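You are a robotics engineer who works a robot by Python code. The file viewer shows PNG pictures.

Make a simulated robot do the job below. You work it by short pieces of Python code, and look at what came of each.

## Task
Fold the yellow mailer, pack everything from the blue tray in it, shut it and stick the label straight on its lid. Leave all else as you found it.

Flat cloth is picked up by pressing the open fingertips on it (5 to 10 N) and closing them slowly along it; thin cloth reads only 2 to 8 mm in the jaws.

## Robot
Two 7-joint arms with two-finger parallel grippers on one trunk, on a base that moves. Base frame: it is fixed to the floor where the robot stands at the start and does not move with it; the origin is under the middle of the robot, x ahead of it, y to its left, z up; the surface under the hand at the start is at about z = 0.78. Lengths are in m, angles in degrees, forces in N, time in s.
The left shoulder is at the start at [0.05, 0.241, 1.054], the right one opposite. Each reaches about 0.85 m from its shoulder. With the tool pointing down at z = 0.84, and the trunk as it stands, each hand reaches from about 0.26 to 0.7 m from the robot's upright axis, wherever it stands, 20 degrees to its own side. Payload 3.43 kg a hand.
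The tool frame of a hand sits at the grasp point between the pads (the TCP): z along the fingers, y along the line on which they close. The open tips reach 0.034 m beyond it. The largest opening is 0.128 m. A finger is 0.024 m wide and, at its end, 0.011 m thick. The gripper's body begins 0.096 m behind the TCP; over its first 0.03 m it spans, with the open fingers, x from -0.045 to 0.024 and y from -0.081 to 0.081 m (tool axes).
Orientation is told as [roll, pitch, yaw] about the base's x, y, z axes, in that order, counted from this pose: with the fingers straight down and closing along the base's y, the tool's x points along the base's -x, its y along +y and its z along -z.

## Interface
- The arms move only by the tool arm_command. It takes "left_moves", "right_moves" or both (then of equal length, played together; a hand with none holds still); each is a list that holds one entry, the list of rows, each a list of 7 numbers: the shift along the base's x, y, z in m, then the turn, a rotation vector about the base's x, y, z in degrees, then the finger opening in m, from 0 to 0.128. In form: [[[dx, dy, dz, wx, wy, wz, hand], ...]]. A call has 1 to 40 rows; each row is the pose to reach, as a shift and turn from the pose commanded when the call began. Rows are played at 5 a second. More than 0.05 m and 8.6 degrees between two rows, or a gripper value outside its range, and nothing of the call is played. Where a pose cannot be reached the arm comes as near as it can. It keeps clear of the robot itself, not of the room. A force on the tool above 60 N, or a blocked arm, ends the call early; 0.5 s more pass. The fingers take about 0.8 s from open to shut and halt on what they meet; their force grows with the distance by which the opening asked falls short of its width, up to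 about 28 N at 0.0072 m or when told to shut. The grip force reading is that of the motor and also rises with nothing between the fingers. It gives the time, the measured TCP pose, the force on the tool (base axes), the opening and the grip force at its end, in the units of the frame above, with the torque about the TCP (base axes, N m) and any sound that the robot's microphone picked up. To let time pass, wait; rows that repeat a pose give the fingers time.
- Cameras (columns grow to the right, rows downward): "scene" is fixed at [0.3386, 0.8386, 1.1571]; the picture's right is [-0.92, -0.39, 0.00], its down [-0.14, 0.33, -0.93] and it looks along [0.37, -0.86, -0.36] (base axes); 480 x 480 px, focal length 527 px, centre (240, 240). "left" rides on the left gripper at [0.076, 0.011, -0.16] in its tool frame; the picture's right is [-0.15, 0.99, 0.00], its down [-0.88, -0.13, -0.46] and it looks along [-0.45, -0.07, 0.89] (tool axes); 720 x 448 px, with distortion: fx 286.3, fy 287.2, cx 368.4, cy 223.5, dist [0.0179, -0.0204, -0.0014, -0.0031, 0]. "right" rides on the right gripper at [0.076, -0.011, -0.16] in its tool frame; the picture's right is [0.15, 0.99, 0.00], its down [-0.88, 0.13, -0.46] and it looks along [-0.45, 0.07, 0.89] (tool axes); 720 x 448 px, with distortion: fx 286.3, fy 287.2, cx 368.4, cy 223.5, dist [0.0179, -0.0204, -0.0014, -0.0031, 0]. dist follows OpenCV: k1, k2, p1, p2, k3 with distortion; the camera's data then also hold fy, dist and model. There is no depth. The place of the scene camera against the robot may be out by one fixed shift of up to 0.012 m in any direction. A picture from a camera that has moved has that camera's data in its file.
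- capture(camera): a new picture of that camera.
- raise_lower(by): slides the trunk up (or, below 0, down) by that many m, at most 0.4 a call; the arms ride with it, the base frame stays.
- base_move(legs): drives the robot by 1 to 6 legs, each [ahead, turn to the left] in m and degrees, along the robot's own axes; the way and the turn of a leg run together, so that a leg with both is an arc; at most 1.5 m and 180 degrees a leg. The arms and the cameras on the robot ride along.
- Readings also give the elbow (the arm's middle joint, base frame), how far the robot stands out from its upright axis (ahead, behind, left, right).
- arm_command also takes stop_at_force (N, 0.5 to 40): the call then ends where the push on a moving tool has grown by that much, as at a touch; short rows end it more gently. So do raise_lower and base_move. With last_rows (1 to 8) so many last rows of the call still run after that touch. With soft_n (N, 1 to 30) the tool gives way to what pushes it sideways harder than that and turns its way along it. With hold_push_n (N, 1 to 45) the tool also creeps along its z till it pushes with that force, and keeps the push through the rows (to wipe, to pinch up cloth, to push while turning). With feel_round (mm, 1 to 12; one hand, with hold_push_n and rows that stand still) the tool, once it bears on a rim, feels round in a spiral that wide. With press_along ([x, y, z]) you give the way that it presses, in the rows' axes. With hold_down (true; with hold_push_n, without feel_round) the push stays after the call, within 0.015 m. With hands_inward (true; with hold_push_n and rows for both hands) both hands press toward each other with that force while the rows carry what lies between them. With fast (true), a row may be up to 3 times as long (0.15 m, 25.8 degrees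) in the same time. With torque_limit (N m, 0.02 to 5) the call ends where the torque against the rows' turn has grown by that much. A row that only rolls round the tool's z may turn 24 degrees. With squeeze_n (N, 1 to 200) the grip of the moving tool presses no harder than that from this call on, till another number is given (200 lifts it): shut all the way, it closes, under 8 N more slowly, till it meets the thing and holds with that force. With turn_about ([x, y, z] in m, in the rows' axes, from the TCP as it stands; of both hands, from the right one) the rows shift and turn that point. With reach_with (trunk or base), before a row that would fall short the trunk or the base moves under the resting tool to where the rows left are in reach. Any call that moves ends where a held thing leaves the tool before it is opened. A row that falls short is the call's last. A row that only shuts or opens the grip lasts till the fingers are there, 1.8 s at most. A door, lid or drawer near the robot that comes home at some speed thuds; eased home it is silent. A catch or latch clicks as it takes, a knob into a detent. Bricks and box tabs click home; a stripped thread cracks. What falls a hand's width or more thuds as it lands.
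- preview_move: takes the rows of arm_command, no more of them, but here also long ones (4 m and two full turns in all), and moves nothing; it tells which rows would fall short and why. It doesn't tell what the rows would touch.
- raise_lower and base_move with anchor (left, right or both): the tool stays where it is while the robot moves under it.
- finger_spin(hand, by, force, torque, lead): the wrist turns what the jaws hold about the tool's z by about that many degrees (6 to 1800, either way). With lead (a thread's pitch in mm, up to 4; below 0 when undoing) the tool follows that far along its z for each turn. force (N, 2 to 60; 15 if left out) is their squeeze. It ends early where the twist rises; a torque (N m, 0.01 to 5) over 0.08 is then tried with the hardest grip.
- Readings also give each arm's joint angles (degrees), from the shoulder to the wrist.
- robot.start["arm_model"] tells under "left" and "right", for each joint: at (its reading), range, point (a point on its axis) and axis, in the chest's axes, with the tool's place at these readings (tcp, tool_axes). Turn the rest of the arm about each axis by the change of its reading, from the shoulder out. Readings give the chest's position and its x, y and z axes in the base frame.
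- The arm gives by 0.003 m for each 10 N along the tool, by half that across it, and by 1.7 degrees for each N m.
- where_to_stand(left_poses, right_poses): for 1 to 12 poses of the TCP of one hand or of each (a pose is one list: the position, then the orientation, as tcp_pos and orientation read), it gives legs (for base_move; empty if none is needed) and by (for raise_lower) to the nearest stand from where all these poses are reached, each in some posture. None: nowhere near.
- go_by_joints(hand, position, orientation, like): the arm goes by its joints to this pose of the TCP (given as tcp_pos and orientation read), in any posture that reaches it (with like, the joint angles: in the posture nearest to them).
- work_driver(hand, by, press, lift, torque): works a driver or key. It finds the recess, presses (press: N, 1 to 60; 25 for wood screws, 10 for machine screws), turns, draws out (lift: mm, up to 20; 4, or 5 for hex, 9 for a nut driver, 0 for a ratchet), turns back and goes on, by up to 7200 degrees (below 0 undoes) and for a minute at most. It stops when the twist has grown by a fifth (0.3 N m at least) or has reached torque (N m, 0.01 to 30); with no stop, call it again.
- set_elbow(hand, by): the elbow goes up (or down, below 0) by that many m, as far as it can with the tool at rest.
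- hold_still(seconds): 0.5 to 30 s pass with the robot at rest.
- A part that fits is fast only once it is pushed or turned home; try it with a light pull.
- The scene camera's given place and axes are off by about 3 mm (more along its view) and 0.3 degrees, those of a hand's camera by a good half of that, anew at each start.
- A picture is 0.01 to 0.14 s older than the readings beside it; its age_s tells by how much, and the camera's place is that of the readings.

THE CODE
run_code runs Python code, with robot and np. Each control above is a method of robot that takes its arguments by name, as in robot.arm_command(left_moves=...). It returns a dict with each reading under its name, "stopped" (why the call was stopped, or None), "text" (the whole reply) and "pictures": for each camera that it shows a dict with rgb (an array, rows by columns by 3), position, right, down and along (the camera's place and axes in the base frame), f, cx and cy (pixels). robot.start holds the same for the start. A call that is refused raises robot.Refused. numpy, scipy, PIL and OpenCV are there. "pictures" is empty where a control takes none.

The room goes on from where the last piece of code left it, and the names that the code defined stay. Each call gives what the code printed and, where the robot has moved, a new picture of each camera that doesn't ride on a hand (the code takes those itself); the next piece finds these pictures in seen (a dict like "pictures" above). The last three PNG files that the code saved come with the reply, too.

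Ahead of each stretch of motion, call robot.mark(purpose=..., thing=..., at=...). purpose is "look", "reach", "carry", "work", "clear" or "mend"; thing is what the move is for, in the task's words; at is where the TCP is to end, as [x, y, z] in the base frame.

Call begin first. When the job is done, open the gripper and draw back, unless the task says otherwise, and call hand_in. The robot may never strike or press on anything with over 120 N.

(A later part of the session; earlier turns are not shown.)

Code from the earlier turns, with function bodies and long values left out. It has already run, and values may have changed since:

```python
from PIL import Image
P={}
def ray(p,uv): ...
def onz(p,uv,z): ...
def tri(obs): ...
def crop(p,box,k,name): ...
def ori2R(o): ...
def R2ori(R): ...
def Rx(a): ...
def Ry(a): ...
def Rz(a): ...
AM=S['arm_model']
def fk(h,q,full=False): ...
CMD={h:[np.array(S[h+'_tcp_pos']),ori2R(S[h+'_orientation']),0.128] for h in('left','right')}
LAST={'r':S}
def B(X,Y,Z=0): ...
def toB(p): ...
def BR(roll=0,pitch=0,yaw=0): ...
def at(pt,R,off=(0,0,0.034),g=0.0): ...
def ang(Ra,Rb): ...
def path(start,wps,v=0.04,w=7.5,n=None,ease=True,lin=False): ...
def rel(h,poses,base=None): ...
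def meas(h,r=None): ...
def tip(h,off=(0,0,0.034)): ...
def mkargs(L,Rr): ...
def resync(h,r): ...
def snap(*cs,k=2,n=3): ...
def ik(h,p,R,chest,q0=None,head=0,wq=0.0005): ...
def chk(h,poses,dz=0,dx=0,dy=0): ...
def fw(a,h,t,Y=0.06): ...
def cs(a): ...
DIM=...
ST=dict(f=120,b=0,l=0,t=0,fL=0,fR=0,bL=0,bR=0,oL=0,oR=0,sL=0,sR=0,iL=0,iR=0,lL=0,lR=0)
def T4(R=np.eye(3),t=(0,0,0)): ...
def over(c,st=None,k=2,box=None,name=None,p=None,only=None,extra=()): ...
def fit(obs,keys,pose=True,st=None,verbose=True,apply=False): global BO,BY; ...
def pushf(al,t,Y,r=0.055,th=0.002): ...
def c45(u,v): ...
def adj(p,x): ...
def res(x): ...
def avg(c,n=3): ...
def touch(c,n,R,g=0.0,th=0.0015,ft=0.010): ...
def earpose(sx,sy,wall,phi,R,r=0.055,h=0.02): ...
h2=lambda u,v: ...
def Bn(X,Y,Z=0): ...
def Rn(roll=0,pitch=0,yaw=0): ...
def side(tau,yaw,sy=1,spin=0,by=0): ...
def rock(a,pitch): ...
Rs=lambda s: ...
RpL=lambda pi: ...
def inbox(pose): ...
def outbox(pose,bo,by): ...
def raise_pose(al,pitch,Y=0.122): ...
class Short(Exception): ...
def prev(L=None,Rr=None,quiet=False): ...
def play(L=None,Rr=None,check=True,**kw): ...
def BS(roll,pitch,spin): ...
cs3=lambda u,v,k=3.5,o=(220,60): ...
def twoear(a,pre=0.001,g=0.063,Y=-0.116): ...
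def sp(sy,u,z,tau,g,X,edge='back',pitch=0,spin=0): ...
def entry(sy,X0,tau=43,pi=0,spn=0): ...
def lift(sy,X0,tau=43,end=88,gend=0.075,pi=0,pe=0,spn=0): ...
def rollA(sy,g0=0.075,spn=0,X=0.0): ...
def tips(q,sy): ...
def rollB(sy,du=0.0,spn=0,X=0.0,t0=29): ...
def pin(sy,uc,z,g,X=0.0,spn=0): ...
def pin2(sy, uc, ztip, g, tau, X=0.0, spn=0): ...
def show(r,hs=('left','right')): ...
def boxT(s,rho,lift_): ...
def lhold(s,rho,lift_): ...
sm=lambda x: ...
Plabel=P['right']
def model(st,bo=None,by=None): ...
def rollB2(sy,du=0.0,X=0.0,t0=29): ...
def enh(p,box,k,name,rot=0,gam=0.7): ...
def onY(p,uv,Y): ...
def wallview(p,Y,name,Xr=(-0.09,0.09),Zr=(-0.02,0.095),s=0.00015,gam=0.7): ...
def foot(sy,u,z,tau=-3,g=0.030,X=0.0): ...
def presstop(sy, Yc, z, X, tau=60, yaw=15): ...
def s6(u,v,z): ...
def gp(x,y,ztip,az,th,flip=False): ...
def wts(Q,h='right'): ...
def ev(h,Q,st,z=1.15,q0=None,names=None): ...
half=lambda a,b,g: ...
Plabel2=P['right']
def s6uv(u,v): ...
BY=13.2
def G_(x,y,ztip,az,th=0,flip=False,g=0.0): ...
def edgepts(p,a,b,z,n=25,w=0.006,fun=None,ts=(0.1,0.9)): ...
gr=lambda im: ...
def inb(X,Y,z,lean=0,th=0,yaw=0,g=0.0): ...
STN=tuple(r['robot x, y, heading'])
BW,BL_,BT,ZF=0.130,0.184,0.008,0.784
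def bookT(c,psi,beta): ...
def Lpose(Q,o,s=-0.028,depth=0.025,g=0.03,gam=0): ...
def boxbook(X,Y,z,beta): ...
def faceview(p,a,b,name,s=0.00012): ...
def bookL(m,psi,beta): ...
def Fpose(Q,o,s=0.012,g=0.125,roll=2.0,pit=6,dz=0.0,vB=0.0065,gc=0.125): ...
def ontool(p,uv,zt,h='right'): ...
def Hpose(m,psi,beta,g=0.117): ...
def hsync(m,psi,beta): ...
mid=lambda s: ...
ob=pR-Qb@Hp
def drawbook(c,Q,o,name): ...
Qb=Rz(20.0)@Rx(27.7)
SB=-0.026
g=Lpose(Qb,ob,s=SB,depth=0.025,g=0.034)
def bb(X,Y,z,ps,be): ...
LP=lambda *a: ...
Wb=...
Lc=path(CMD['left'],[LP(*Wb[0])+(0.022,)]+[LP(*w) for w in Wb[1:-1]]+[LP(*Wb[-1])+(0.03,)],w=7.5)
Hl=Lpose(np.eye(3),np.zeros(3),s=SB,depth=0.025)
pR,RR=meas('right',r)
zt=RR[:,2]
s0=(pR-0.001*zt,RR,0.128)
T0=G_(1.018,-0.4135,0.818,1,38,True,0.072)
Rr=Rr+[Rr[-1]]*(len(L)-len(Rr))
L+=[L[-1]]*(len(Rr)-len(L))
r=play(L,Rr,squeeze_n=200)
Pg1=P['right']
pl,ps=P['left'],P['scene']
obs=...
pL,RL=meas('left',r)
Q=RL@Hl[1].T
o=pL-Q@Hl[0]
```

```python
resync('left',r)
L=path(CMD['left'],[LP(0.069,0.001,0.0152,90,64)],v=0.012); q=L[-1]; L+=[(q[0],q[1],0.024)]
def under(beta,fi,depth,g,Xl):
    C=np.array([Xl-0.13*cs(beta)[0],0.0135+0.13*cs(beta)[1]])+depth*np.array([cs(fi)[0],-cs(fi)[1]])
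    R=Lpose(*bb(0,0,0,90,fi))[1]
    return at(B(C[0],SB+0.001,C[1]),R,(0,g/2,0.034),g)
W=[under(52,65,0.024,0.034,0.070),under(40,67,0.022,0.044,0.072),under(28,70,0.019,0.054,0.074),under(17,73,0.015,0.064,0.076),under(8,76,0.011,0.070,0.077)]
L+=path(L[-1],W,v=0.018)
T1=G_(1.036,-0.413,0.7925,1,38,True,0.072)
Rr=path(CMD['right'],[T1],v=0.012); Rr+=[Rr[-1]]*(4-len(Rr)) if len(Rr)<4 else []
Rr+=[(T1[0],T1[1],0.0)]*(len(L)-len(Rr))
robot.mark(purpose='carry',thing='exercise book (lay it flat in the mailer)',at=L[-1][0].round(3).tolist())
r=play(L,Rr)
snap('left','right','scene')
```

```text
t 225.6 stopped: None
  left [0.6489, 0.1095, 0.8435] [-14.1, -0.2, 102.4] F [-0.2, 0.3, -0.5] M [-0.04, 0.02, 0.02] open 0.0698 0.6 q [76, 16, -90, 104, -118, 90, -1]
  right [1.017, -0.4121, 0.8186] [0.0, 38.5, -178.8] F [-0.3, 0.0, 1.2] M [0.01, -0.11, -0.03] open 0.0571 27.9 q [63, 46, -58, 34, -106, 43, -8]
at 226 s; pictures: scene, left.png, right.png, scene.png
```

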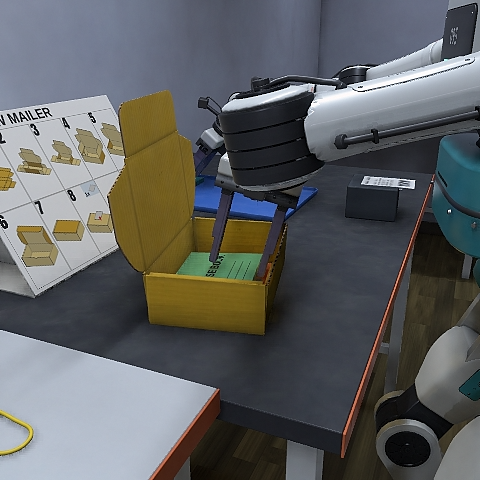

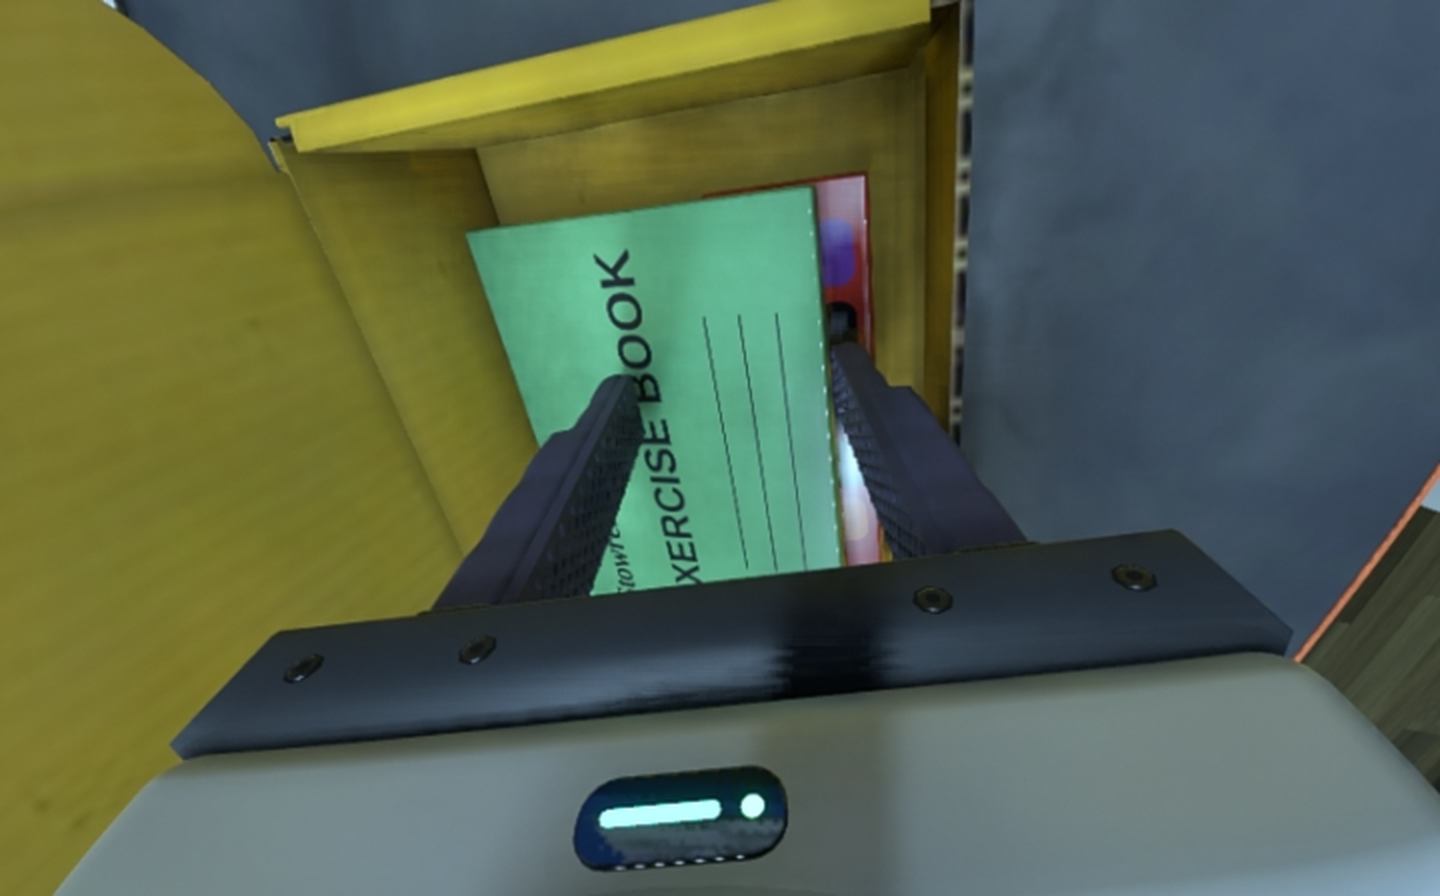

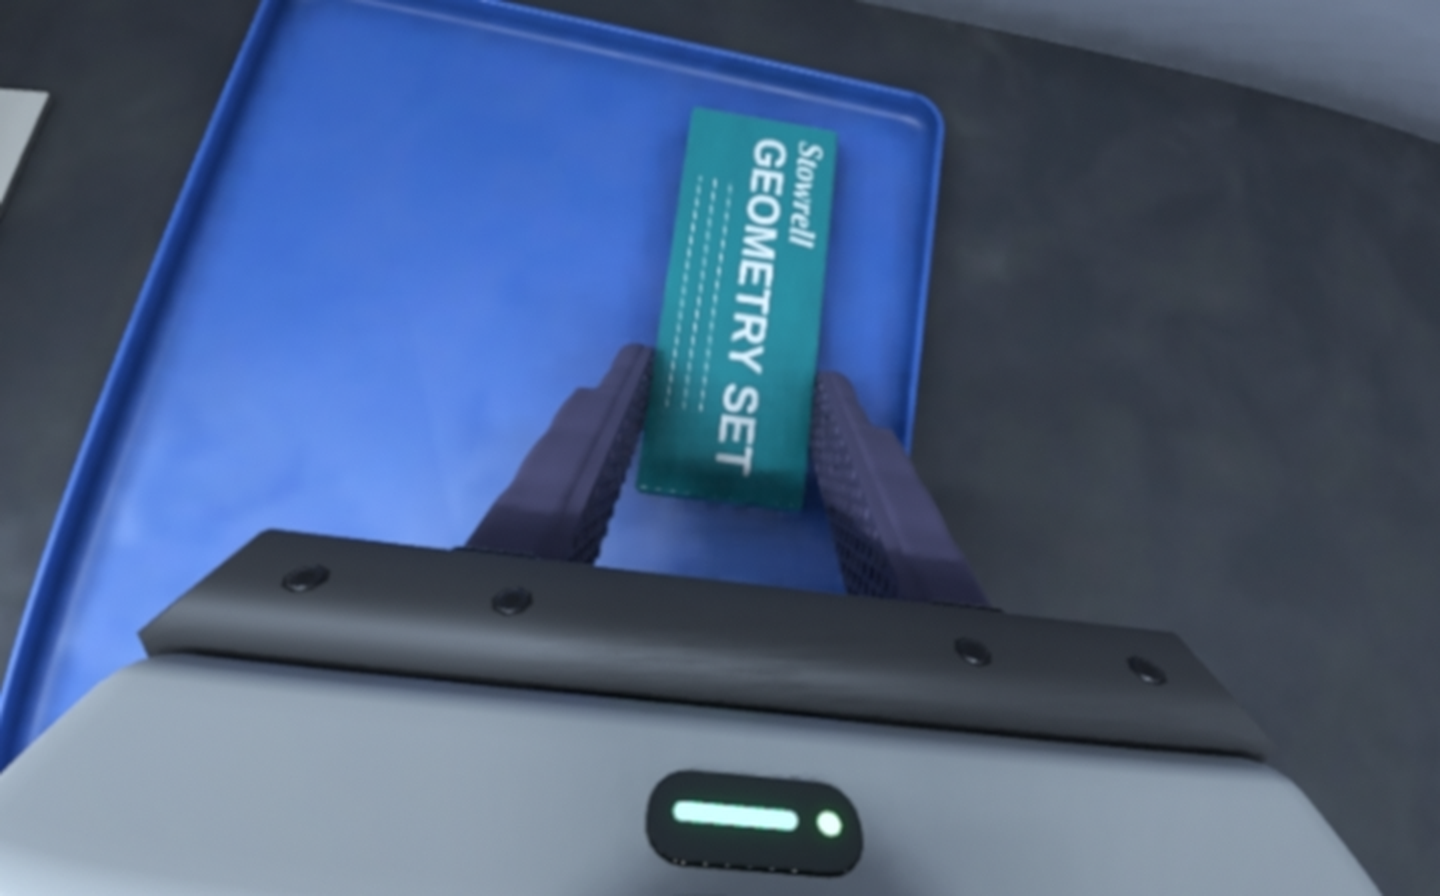

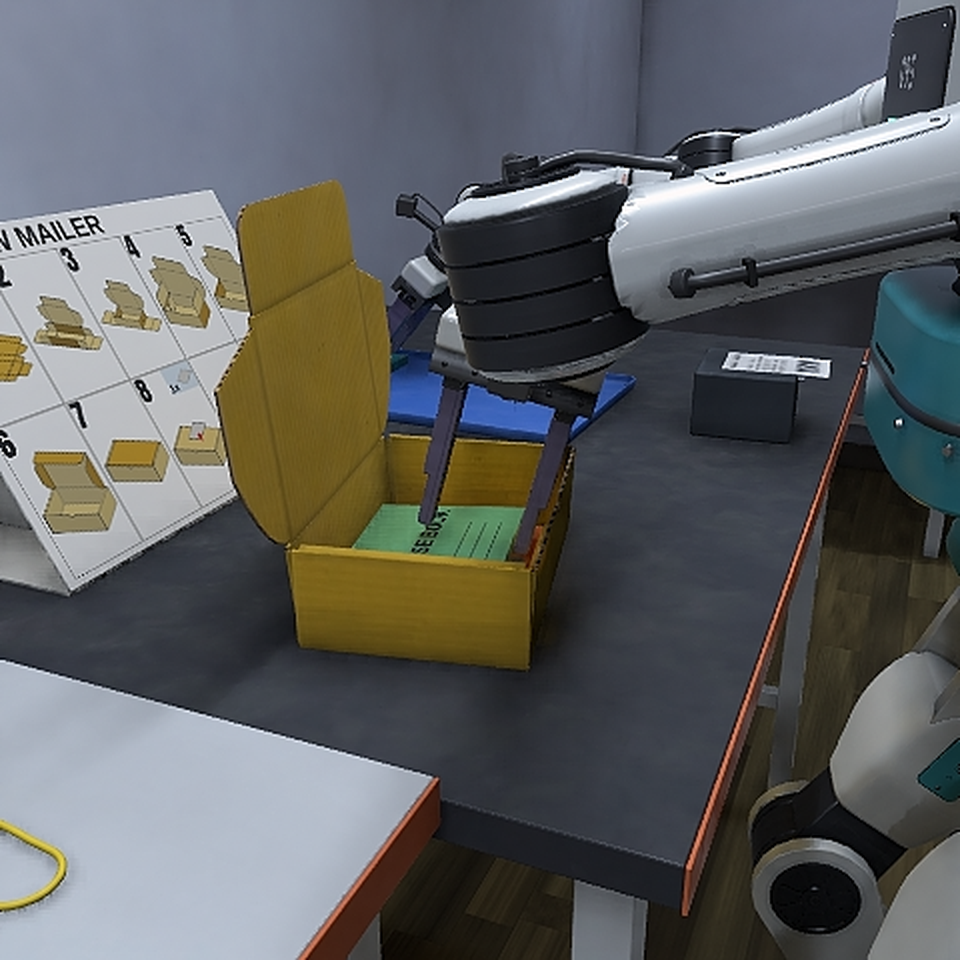

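```python
def lidF(al,hx=None):
    """hinge point, direction along the lid, inner normal (box frame)"""
    if hx is None: hx=0.083+0.0051*min(1,max(0,(al-80)/15))
    return np.array([hx,0,0.0753]),np.array([-cs(al)[0],0,cs(al)[1]]),np.array([-cs(al)[1],0,-cs(al)[0]])
def mk(tipb,xb,zb,g):
    R=Rz(BY)@np.c_[xb,np.cross(zb,xb),zb]; return at(B(*tipb),R,g=g)
def tuckpose(sy,al,t,g,Yt=0.083,d=0.038):
    H,e,n=lidF(al); dt=e*cs(t)[0]+n*cs(t)[1]
    return mk(H+0.159*e+d*dt+[0,sy*Yt,0],dt,np.array([0,-sy,0.]),g)
def flappose(sy,al,ph,g,back=0.0,de=27,s0=0.085,d0=0.036):
    H,e,n=lidF(al); df=np.array([0,sy,0.])*cs(ph)[0]+n*cs(ph)[1]
    z=-(e*cs(de)[0]+df*cs(de)[1]); x=-df*cs(de)[0]+e*cs(de)[1]
    return mk(H+[0,sy*0.1145,0]+s0*e+d0*df-back*z,x,z,g)
r=LAST['r']; CH=r['chest position']; st=(CH[0],CH[1],STN[2]); print(CH)
for z in(CH[2],1.215):
    print('trunk',z)
    ev('left',[tuckpose(1,95,0,0,0.14),tuckpose(1,95,0,0),tuckpose(1,95,55,0),tuckpose(1,95,105,0),flappose(1,95,0,0,0.08),flappose(1,95,0,0),flappose(1,95,50,0),flappose(1,95,100,0),flappose(1,70,100,0),flappose(1,42,100,0),flappose(1,42,100,0,0.07)],st,z)
    ev('right',[inb(0,-0.04,0.03,th=38),flappose(-1,95,0,0,0.08),flappose(-1,95,0,0),flappose(-1,95,50,0),flappose(-1,95,100,0),flappose(-1,70,100,0),flappose(-1,42,100,0),flappose(-1,42,100,0,0.07)],st,z)
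```

```text
[0.2299, 0.0129, 1.1485]
trunk 1.1485
     [0.73  0.332 1.054] [ 55  42 -38  59 -36  87 -78] err 0.000 0.0 elbow [0.39 0.5  1.03]
     [0.742 0.277 1.054] [ 54  39 -40  66 -37  78 -75] err 0.000 0.0 elbow [0.39 0.49 1.02]
     [0.711 0.27  1.04 ] [  42   37  -24   76  -48   80 -124] err 0.000 0.0 elbow [0.37 0.47 0.97]
     [0.702 0.268 1.009] [  36    9   16   76  -85  107 -166] err 0.000 0.0 elbow [0.41 0.35 0.91]
     [0.723 0.36  1.043] [ 84  38 -56  63 -81 107 -59] err 0.000 0.0 elbow [0.44 0.48 1.13]
     [0.725 0.323 0.972] [ 76  38 -58  71 -83  98 -56] err 0.000 0.0 elbow [0.44 0.48 1.1 ]
     [0.69  0.296 0.976] [  69   47  -54  106 -101   90   13] err 0.000 0.0 elbow [0.39 0.52 1.08]
     [0.688 0.253 0.977] [  77   32  -66  109 -118  107   78] err 0.000 0.0 elbow [0.46 0.46 1.1 ]
     [0.638 0.242 0.948] [  69   38  -79  137 -151  107   96] err 0.000 0.0 elbow [0.43 0.48 1.06]
     [0.606 0.235 0.897] [  99    3 -147  137 -163  115  164] err 0.003 1.5 elbow [0.53 0.33 1.18]
     [0.542 0.215 0.915] [ 105   -7 -142  144 -145  115  172] err 0.024 7.7 elbow [0.53 0.27 1.21]
     [0.678 0.08  0.839] [ 58  37 -70  99 -92  62 -39] err 0.000 0.0 elbow [ 0.58 -0.33  1.02]
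     [ 0.811 -0.035  1.043] [ 87  32 -63  64 -78 101 -53] err 0.000 0.0 elbow [ 0.63 -0.3   1.15]
     [ 0.797 -0.001  0.972] [ 80  32 -65  70 -80  93 -51] err 0.000 0.0 elbow [ 0.62 -0.3   1.11]
     [0.754 0.008 0.976] [  77   40  -65  104 -101   86   21] err 0.000 0.0 elbow [ 0.61 -0.34  1.1 ]
     [0.734 0.047 0.977] [  81   21  -70  103 -118  107   82] err 0.000 0.0 elbow [ 0.64 -0.24  1.11]
     [0.684 0.036 0.948] [  80   24  -90  130 -145  107  107] err 0.000 0.0 elbow [ 0.63 -0.26  1.1 ]
     [0.652 0.029 0.897] [  99   -9 -142  129 -152  114  166] err 0.000 0.0 elbow [ 0.61 -0.09  1.18]
     [0.585 0.019 0.915] [ 105  -17 -134  137 -137  115  172] err 0.014 6.0 elbow [ 0.59 -0.05  1.21]
trunk 1.215
     [0.73  0.332 1.054] [ 54  41 -48  52 -30  88 -89] err 0.000 0.0 elbow [0.39 0.49 1.08]
     [0.742 0.277 1.054] [ 53  39 -49  60 -31  79 -87] err 0.000 0.0 elbow [0.39 0.48 1.07]
     [0.711 0.27  1.04 ] [  40   38  -32   70  -42   79 -136] err 0.000 0.0 elbow [0.36 0.48 1.03]
     [0.702 0.268 1.009] [  31    7   18   73  -90  108 -172] err 0.008 3.3 elbow [0.39 0.34 0.96]
     [0.723 0.36  1.043] [ 71  36 -43  66 -92 107 -61] err 0.000 0.0 elbow [0.44 0.48 1.14]
     [0.725 0.323 0.972] [ 63  34 -45  70 -95  99 -60] err 0.000 0.0 elbow [0.43 0.47 1.11]
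     [0.69  0.296 0.976] [  48   40  -38  107 -116   94    7] err 0.000 0.0 elbow [0.38 0.48 1.06]
     [0.688 0.253 0.977] [  62   30  -60  110 -132  107   73] err 0.000 0.0 elbow [0.44 0.45 1.09]
     [0.638 0.242 0.948] [  78   37 -103  133 -156   96  111] err 0.000 0.0 elbow [0.44 0.48 1.16]
     [0.606 0.235 0.897] [  87    2 -147  125 -164  115  163] err 0.009 4.9 elbow [0.53 0.32 1.18]
     [0.542 0.215 0.915] [  93   -6 -147  137 -152  115  172] err 0.021 9.9 elbow [0.54 0.28 1.22]
     [0.678 0.08  0.839] [ 52  35 -72  92 -94  57 -46] err 0.000 0.0 elbow [ 0.57 -0.33  1.06]
     [ 0.811 -0.035  1.043] [ 80  34 -64  67 -80  95 -55] err 0.000 0.0 elbow [ 0.62 -0.31  1.18]
     [ 0.797 -0.001  0.972] [ 73  32 -67  70 -83  87 -54] err 0.000 0.0 elbow [ 0.62 -0.3   1.14]
     [0.754 0.008 0.976] [  66   39  -64  105 -110   81   19] err 0.000 0.0 elbow [ 0.6  -0.34  1.12]
     [0.734 0.047 0.977] [  67   20  -67  104 -131  106   79] err 0.000 0.0 elbow [ 0.62 -0.24  1.11]
     [0.684 0.036 0.948] [  73   25  -97  126 -156  102  109] err 0.000 0.0 elbow [ 0.62 -0.26  1.13]
     [0.652 0.029 0.897] [  86   -9 -147  119 -162  115  165] err 0.000 0.0 elbow [ 0.61 -0.09  1.18]
     [0.585 0.019 0.915] [  92  -18 -144  128 -146  115  172] err 0.016 6.8 elbow [ 0.59 -0.05  1.21]
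at 226 s; pictures: none, as the robot has not moved
```

```python
print(ST)
print(CMD)
snap('scene','left','right')
```

```text
{'f': np.float64(88.30001929967867), 'b': np.float64(84.96006791082331), 'l': 0, 't': 0, 'fL': 90, 'fR': 90, 'bL': 90, 'bR': 90, 'oL': 90, 'oR': 90, 'sL': 90, 'sR': 90, 'iL': 90, 'iR': 90, 'lL': 0, 'lR': 0, 'pit': 0, 'rol': 0, 'dz': 0, 'rho': 0}
{'left': [array([0.64755149, 0.11011044, 0.84437657]), array([[ 2.17629929e-01, -9.47039056e-01,  2.36123357e-01],
       [-9.76031359e-01, -2.11165390e-01,  5.26494451e-02],
       [ 1.38777878e-17, -2.41921896e-01, -9.70295726e-01]]), 0.07], 'right': [array([ 1.0150707 , -0.41336532,  0.81929237]), array([[ 7.87890736e-01,  1.74524064e-02,  6.15567707e-01],
       [ 1.37526839e-02, -9.99847695e-01,  1.07447743e-02],
       [ 6.15661475e-01, -7.53967855e-17, -7.88010754e-01]]), 0.0]}
at 226 s; pictures: scene.png, left.png, right.png
```

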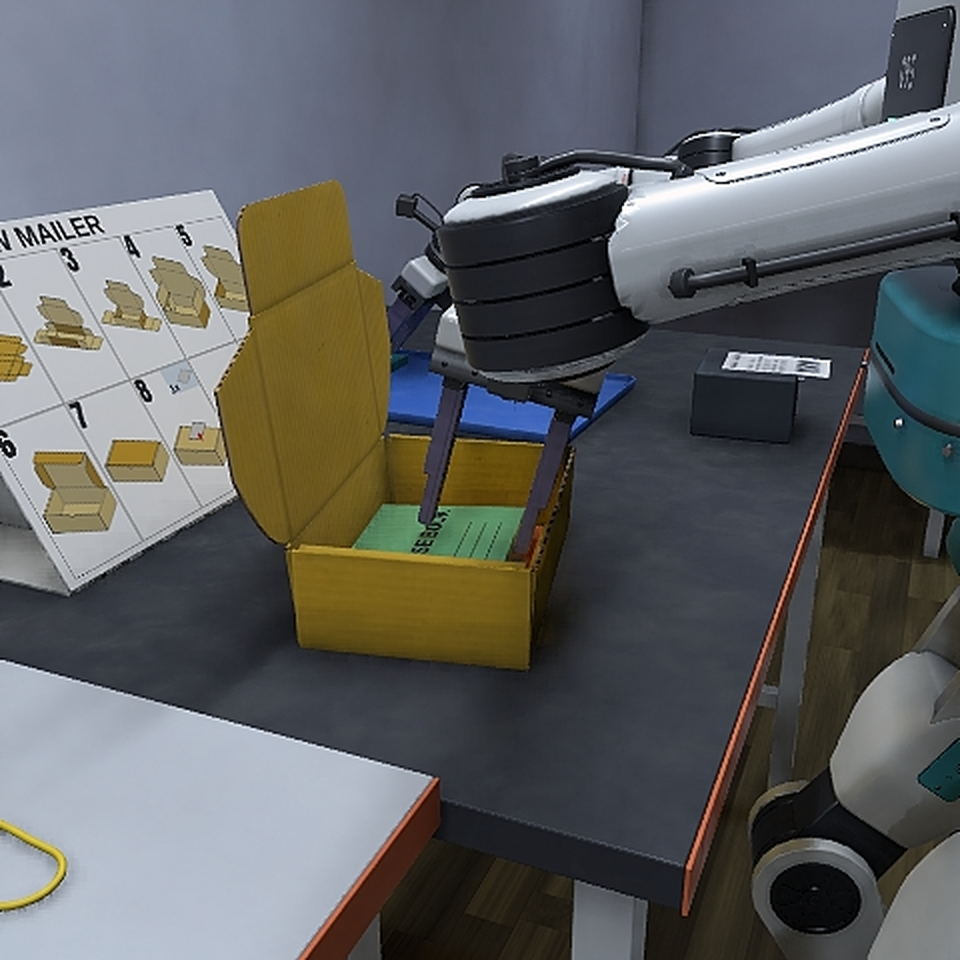

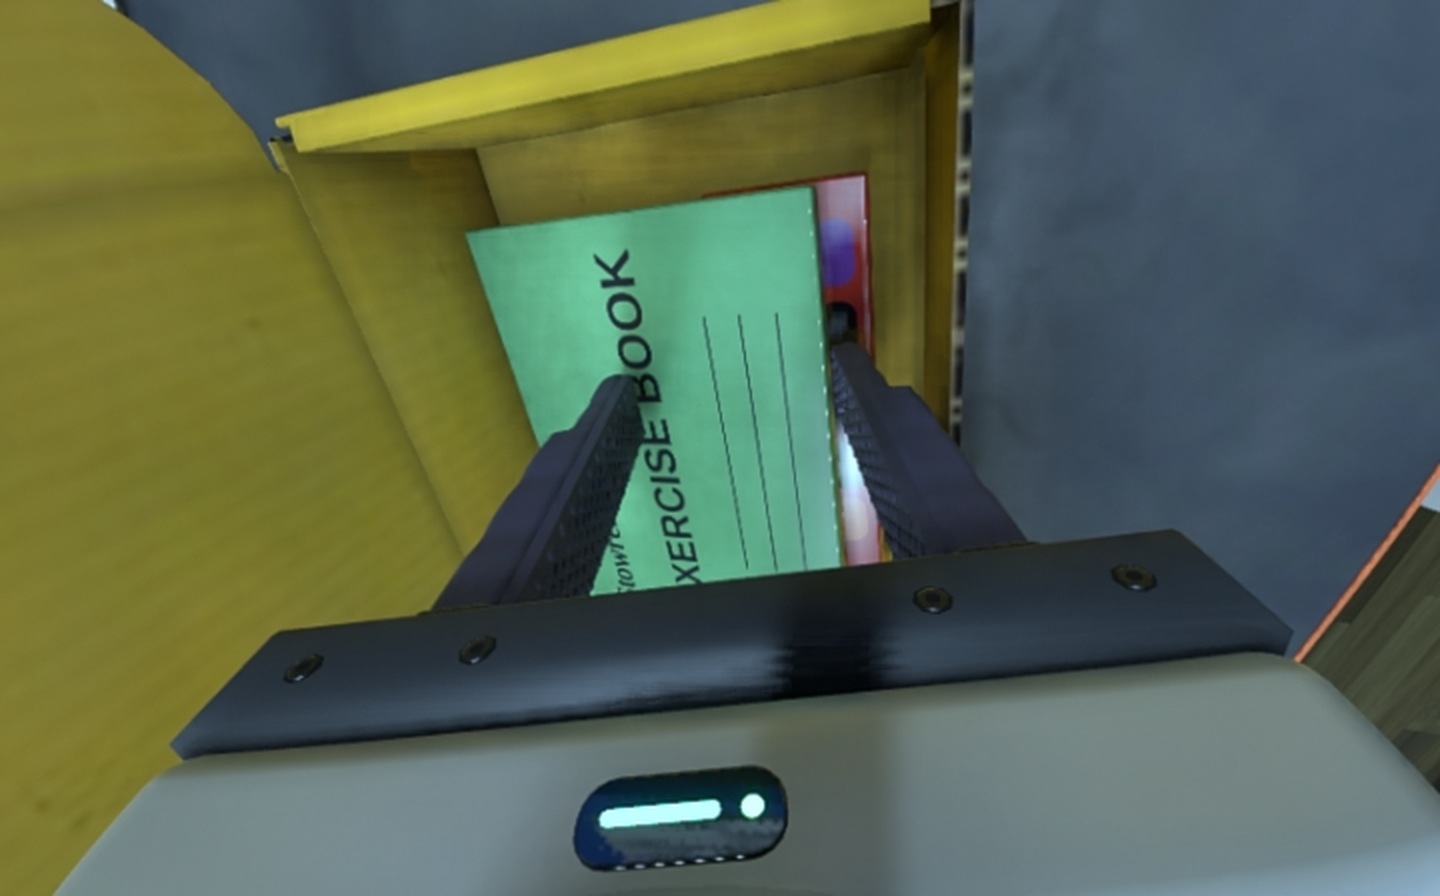

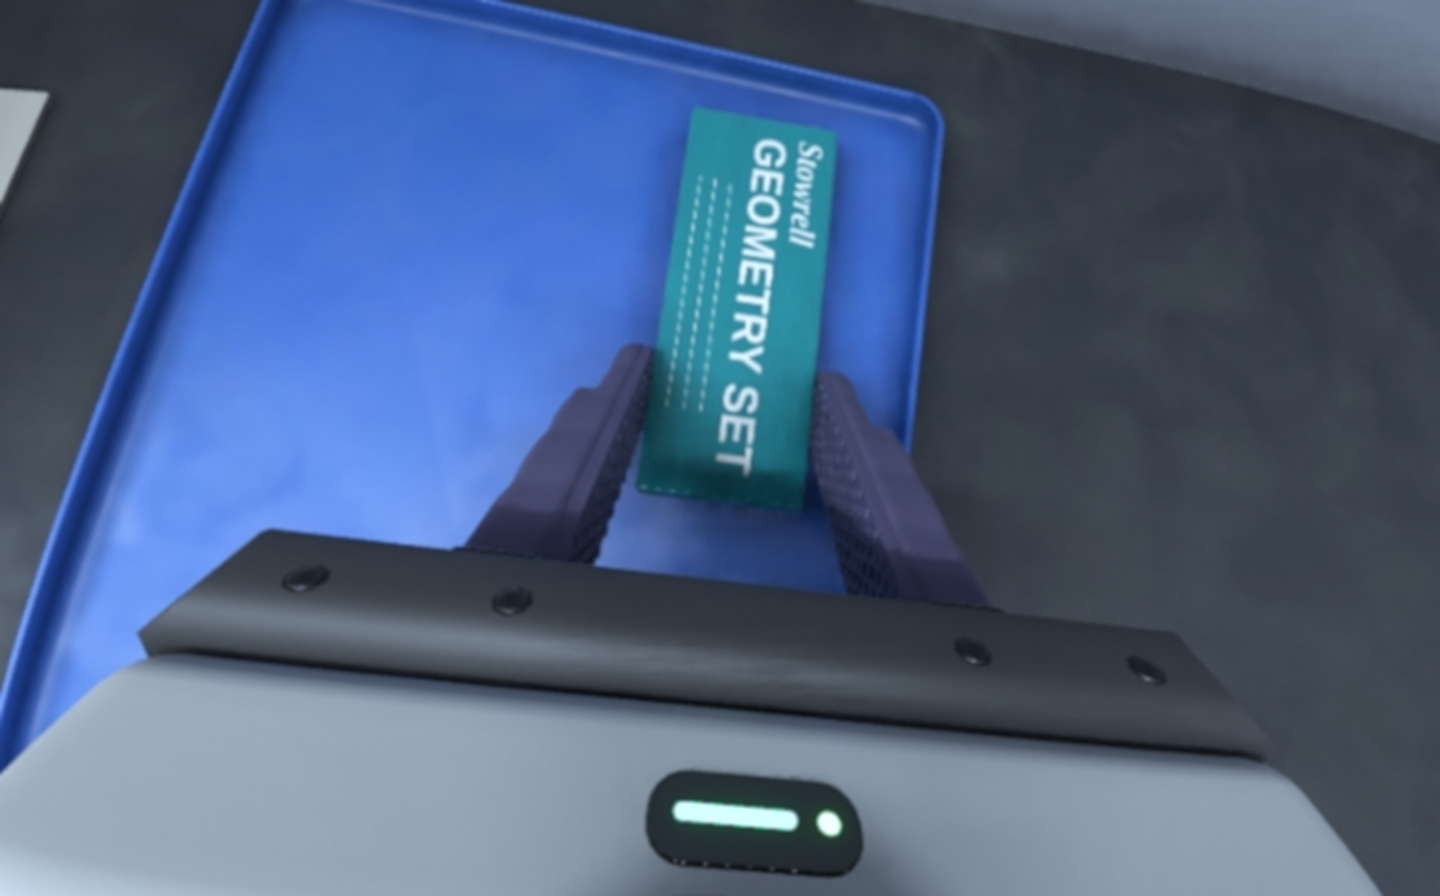

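```python
show(LAST['r'])
print(STN,CH)
r=LAST['r']; print([k for k in r.keys()])
over('scene')
```

```text
t 225.6 stopped: None
  left [0.6489, 0.1095, 0.8435] [-14.1, -0.2, 102.4] F [-0.2, 0.3, -0.5] M [-0.04, 0.02, 0.02] open 0.0698 0.6 q [76, 16, -90, 104, -118, 90, -1]
  right [1.017, -0.4121, 0.8186] [0.0, 38.5, -178.8] F [-0.3, 0.0, 1.2] M [0.01, -0.11, -0.03] open 0.0571 27.9 q [63, 46, -58, 34, -106, 43, -8]
(0.2295, 0.0175, 12.1) [0.2299, 0.0129, 1.1485]
['stopped', 'text', 'time', 'left_tcp_pos', 'left_orientation', 'left_contact_force', 'left_moment', 'left_opening', 'left_finger_force', 'left_joint angles', 'left_elbow', 'right_tcp_pos', 'right_orientation', 'right_contact_force', 'right_moment', 'right_opening', 'right_finger_force', 'right_joint angles', 'right_elbow', "left joints allow a turn about the tool's z of", "right joints allow a turn about the tool's z of", 'trunk travel left (down, up)', 'robot x, y, heading', 'stands out', 'chest position', 'chest axes', 'pictures']
at 226 s; pictures: scene.png
```

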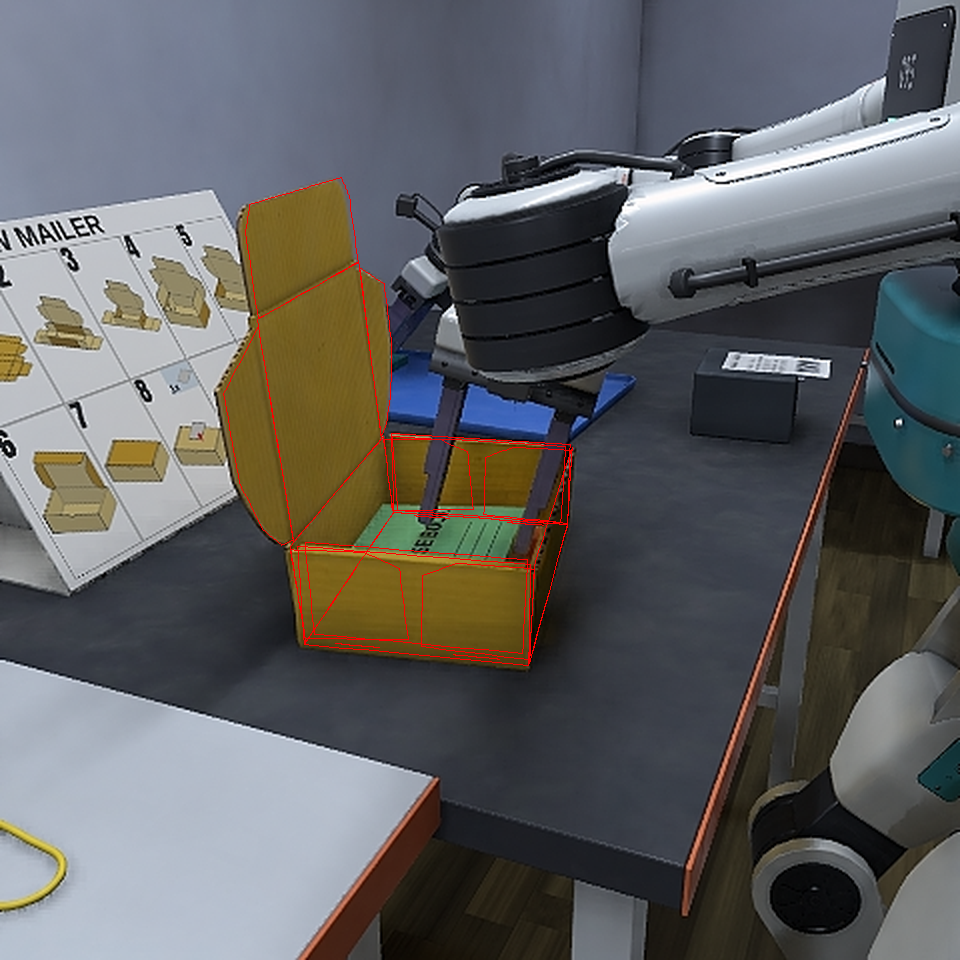

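```python
print(DIM)
for h in ('left','right'): print(h,AM[h]['range'],np.round(AM[h]['point'],3).tolist())
def gboxes(g,h):
    cy=0.011 if h=='left' else -0.011
    return {'tip+':([-0.0115,g/2,-0.008],[0.0115,g/2+0.0095,0.034]),'tip-':([-0.0115,-g/2-0.0095,-0.008],[0.0115,-g/2,0.034]),
     'fin+':([-0.012,g/2,-0.096],[0.012,g/2+0.0155,-0.008]),'fin-':([-0.012,-g/2-0.0155,-0.096],[0.012,-g/2,-0.008]),
     'rail':([-0.016,-max(0.063,g/2+0.017),-0.110],[0.024,max(0.063,g/2+0.017),-0.096]),
     'body':([-0.045,-0.055,-0.20],[0.035,0.055,-0.105]),'wrist':([-0.055,-0.055,-0.29],[0.055,0.055,-0.19]),
     'cam':([0.03,cy-0.025,-0.195],[0.098,cy+0.025,-0.15])}
from matplotlib.path import Path as MPath
```

```text
{'hx': 0.0815, 'hy': 0.1245, 'ey': 0.1215, 'H': 0.0755, 'ear': 0.077, 'Ho': 0.0775, 'st': 0.007, 'Hi': 0.0725, 'ix': 0.077, 'lid': 0.159, 'ly': 0.1145, 'fl': 0.067, 'tk': 0.071}
left [[-66.0, 170.0], [-23.0, 147.0], [-147.0, 147.0], [2.0, 144.0], [-164.0, 164.0], [-115.0, 115.0], [-172.0, 172.0]] [[0.05, 0.177, 0.0], [0.05, 0.241, 0.0], [0.116, 0.305, 0.013], [0.282, 0.44, 0.054], [0.33, 0.368, 0.101], [0.395, 0.195, 0.188], [0.395, 0.195, 0.133]]
right [[-66.0, 170.0], [-23.0, 147.0], [-147.0, 147.0], [2.0, 144.0], [-164.0, 164.0], [-115.0, 115.0], [-172.0, 172.0]] [[0.05, -0.177, 0.0], [0.05, -0.241, 0.0], [0.133, -0.283, 0.009], [0.333, -0.363, 0.04], [0.376, -0.286, 0.084], [0.427, -0.109, 0.171], [0.427, -0.109, 0.116]]
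Traceback (most recent call last):
  File "code121", line 10, in <module>
    from matplotlib.path import Path as MPath
ModuleNotFoundError: No module named 'matplotlib'
at 226 s; pictures: none, as the robot has not moved
```

```python
def samp(Q,step=0.004):
    out=[]
    for a,b in zip(Q,np.roll(Q,1,0)):
        n=max(2,int(np.linalg.norm(b-a)/step)+1); out.append(a+(b-a)*np.linspace(0,1,n)[:,None])
    E=np.vstack(out); c=Q.mean(0); r=np.linalg.norm(E-c,axis=1).max(); n=max(2,int(r/0.007))
    return np.vstack([E]+[c+(E[::2]-c)*k/n for k in range(n)])
def stt(al,t=0,ph=0,b=None):
    s=dict(ST)
    if b is None: b=85+4*min(1,max(0,(95-al)/15))
    s.update(b=b,l=180-b-al,t=t,lL=ph,lR=ph); return s
def clear(h,pose,st,panels=('l','t','lL','lR','f','b','oL','oR','iL','iR'),skip=(),n=3):
    p,R,g=pose[:3]; m=model(st); out=[]
    for nme in panels:
        X=(samp(m[nme])-p)@R
        for k,(lo,hi) in gboxes(g,h).items():
            if (nme,k[:3]) in skip: continue
            d=np.maximum(np.array(lo)-X,X-np.array(hi)); dist=np.where((d>0).any(1),np.linalg.norm(np.maximum(d,0),axis=1),d.max(1))
            out.append((round(float(dist.min()*1000),1),nme,k))
    return sorted(out)[:n]
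def stand(back,side=0,turn=0):
    p=np.array([STN[0],STN[1],0])+Rz(STN[2])@[-back,side,0]; return (p[0],p[1],STN[2]+turn)
for de in (10,20,27):
  for (al,t,ph,bk) in ((73,57,0,0.06),(73,57,0,0),(75,57,50,0),(75,57,100,0),(45,57,95,0),(45,57,90,0.06)):
    print(de,al,ph,bk,clear('left',flappose(1,al,ph,0.003 if bk==0 else 0.02,bk,de),stt(al,t,ph),skip=(('lL','tip'),('lL','fin'))))
```

```text
10 73 0 0.06 [(36.5, 'l', 'tip+'), (36.5, 'l', 'tip-'), (39.4, 't', 'tip+')]
10 73 0 0 [(24.7, 'l', 'tip+'), (24.8, 'l', 'tip-'), (31.6, 'l', 'fin+')]
10 75 50 0 [(17.0, 't', 'fin+'), (19.1, 't', 'rail'), (24.6, 'l', 'tip+')]
10 75 100 0 [(-6.4, 't', 'fin+'), (-3.1, 't', 'fin-'), (12.6, 't', 'rail')]
10 45 95 0 [(-7.3, 't', 'fin+'), (1.0, 't', 'fin-'), (13.7, 't', 'rail')]
10 45 90 0.06 [(-7.5, 't', 'fin+'), (0.2, 't', 'tip+'), (13.3, 't', 'tip-')]
20 73 0 0.06 [(46.8, 'l', 'tip+'), (46.9, 'l', 'tip-'), (50.2, 't', 'tip+')]
20 73 0 0 [(25.3, 'l', 'tip+'), (25.3, 'l', 'tip-'), (39.2, 'l', 'fin+')]
20 75 50 0 [(25.2, 'l', 'tip+'), (25.2, 'l', 'tip-'), (29.2, 't', 'rail')]
20 75 100 0 [(1.0, 't', 'fin+'), (7.7, 't', 'fin-'), (11.7, 't', 'rail')]
20 45 95 0 [(3.0, 't', 'fin+'), (11.5, 't', 'fin-'), (13.9, 't', 'rail')]
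20 45 90 0.06 [(4.5, 't', 'fin+'), (11.3, 't', 'tip+'), (19.6, 't', 'fin-')]
27 73 0 0.06 [(53.9, 'l', 'tip+'), (54.0, 'l', 'tip-'), (57.5, 't', 'tip+')]
27 73 0 0 [(25.8, 'l', 'tip+'), (25.8, 'l', 'tip-'), (44.4, 'l', 'fin+')]
27 75 50 0 [(25.7, 'l', 'tip+'), (25.7, 'l', 'tip-'), (40.8, 't', 'fin+')]
27 75 100 0 [(13.2, 't', 'rail'), (14.5, 't', 'fin+'), (18.3, 't', 'fin-')]
27 45 95 0 [(16.1, 't', 'rail'), (16.8, 't', 'fin+'), (21.2, 'iL', 'tip-')]
27 45 90 0.06 [(18.3, 't', 'fin+'), (21.0, 't', 'tip+'), (29.6, 't', 'fin-')]
at 226 s; pictures: none, as the robot has not moved
```

```python
for n,p in (('a',Plabel),('b',Plabel2)):
    print(p['position'],p['along'],p['rgb'].shape)
    im=Image.fromarray(p['rgb']); im.resize((im.width*2,im.height*2),Image.LANCZOS).save(n+'.png')
crop(P['scene'],(335,160,435,235),10,'c.png')
```

```text
[ 0.4565 -0.3847  0.9982] [ 0.4608  0.5206 -0.7188] (448, 720, 3)
[ 0.5383 -0.367   1.1452] [-0.1034 -0.4432 -0.8905] (448, 720, 3)
at 226 s; pictures: a.png, b.png, c.png
```

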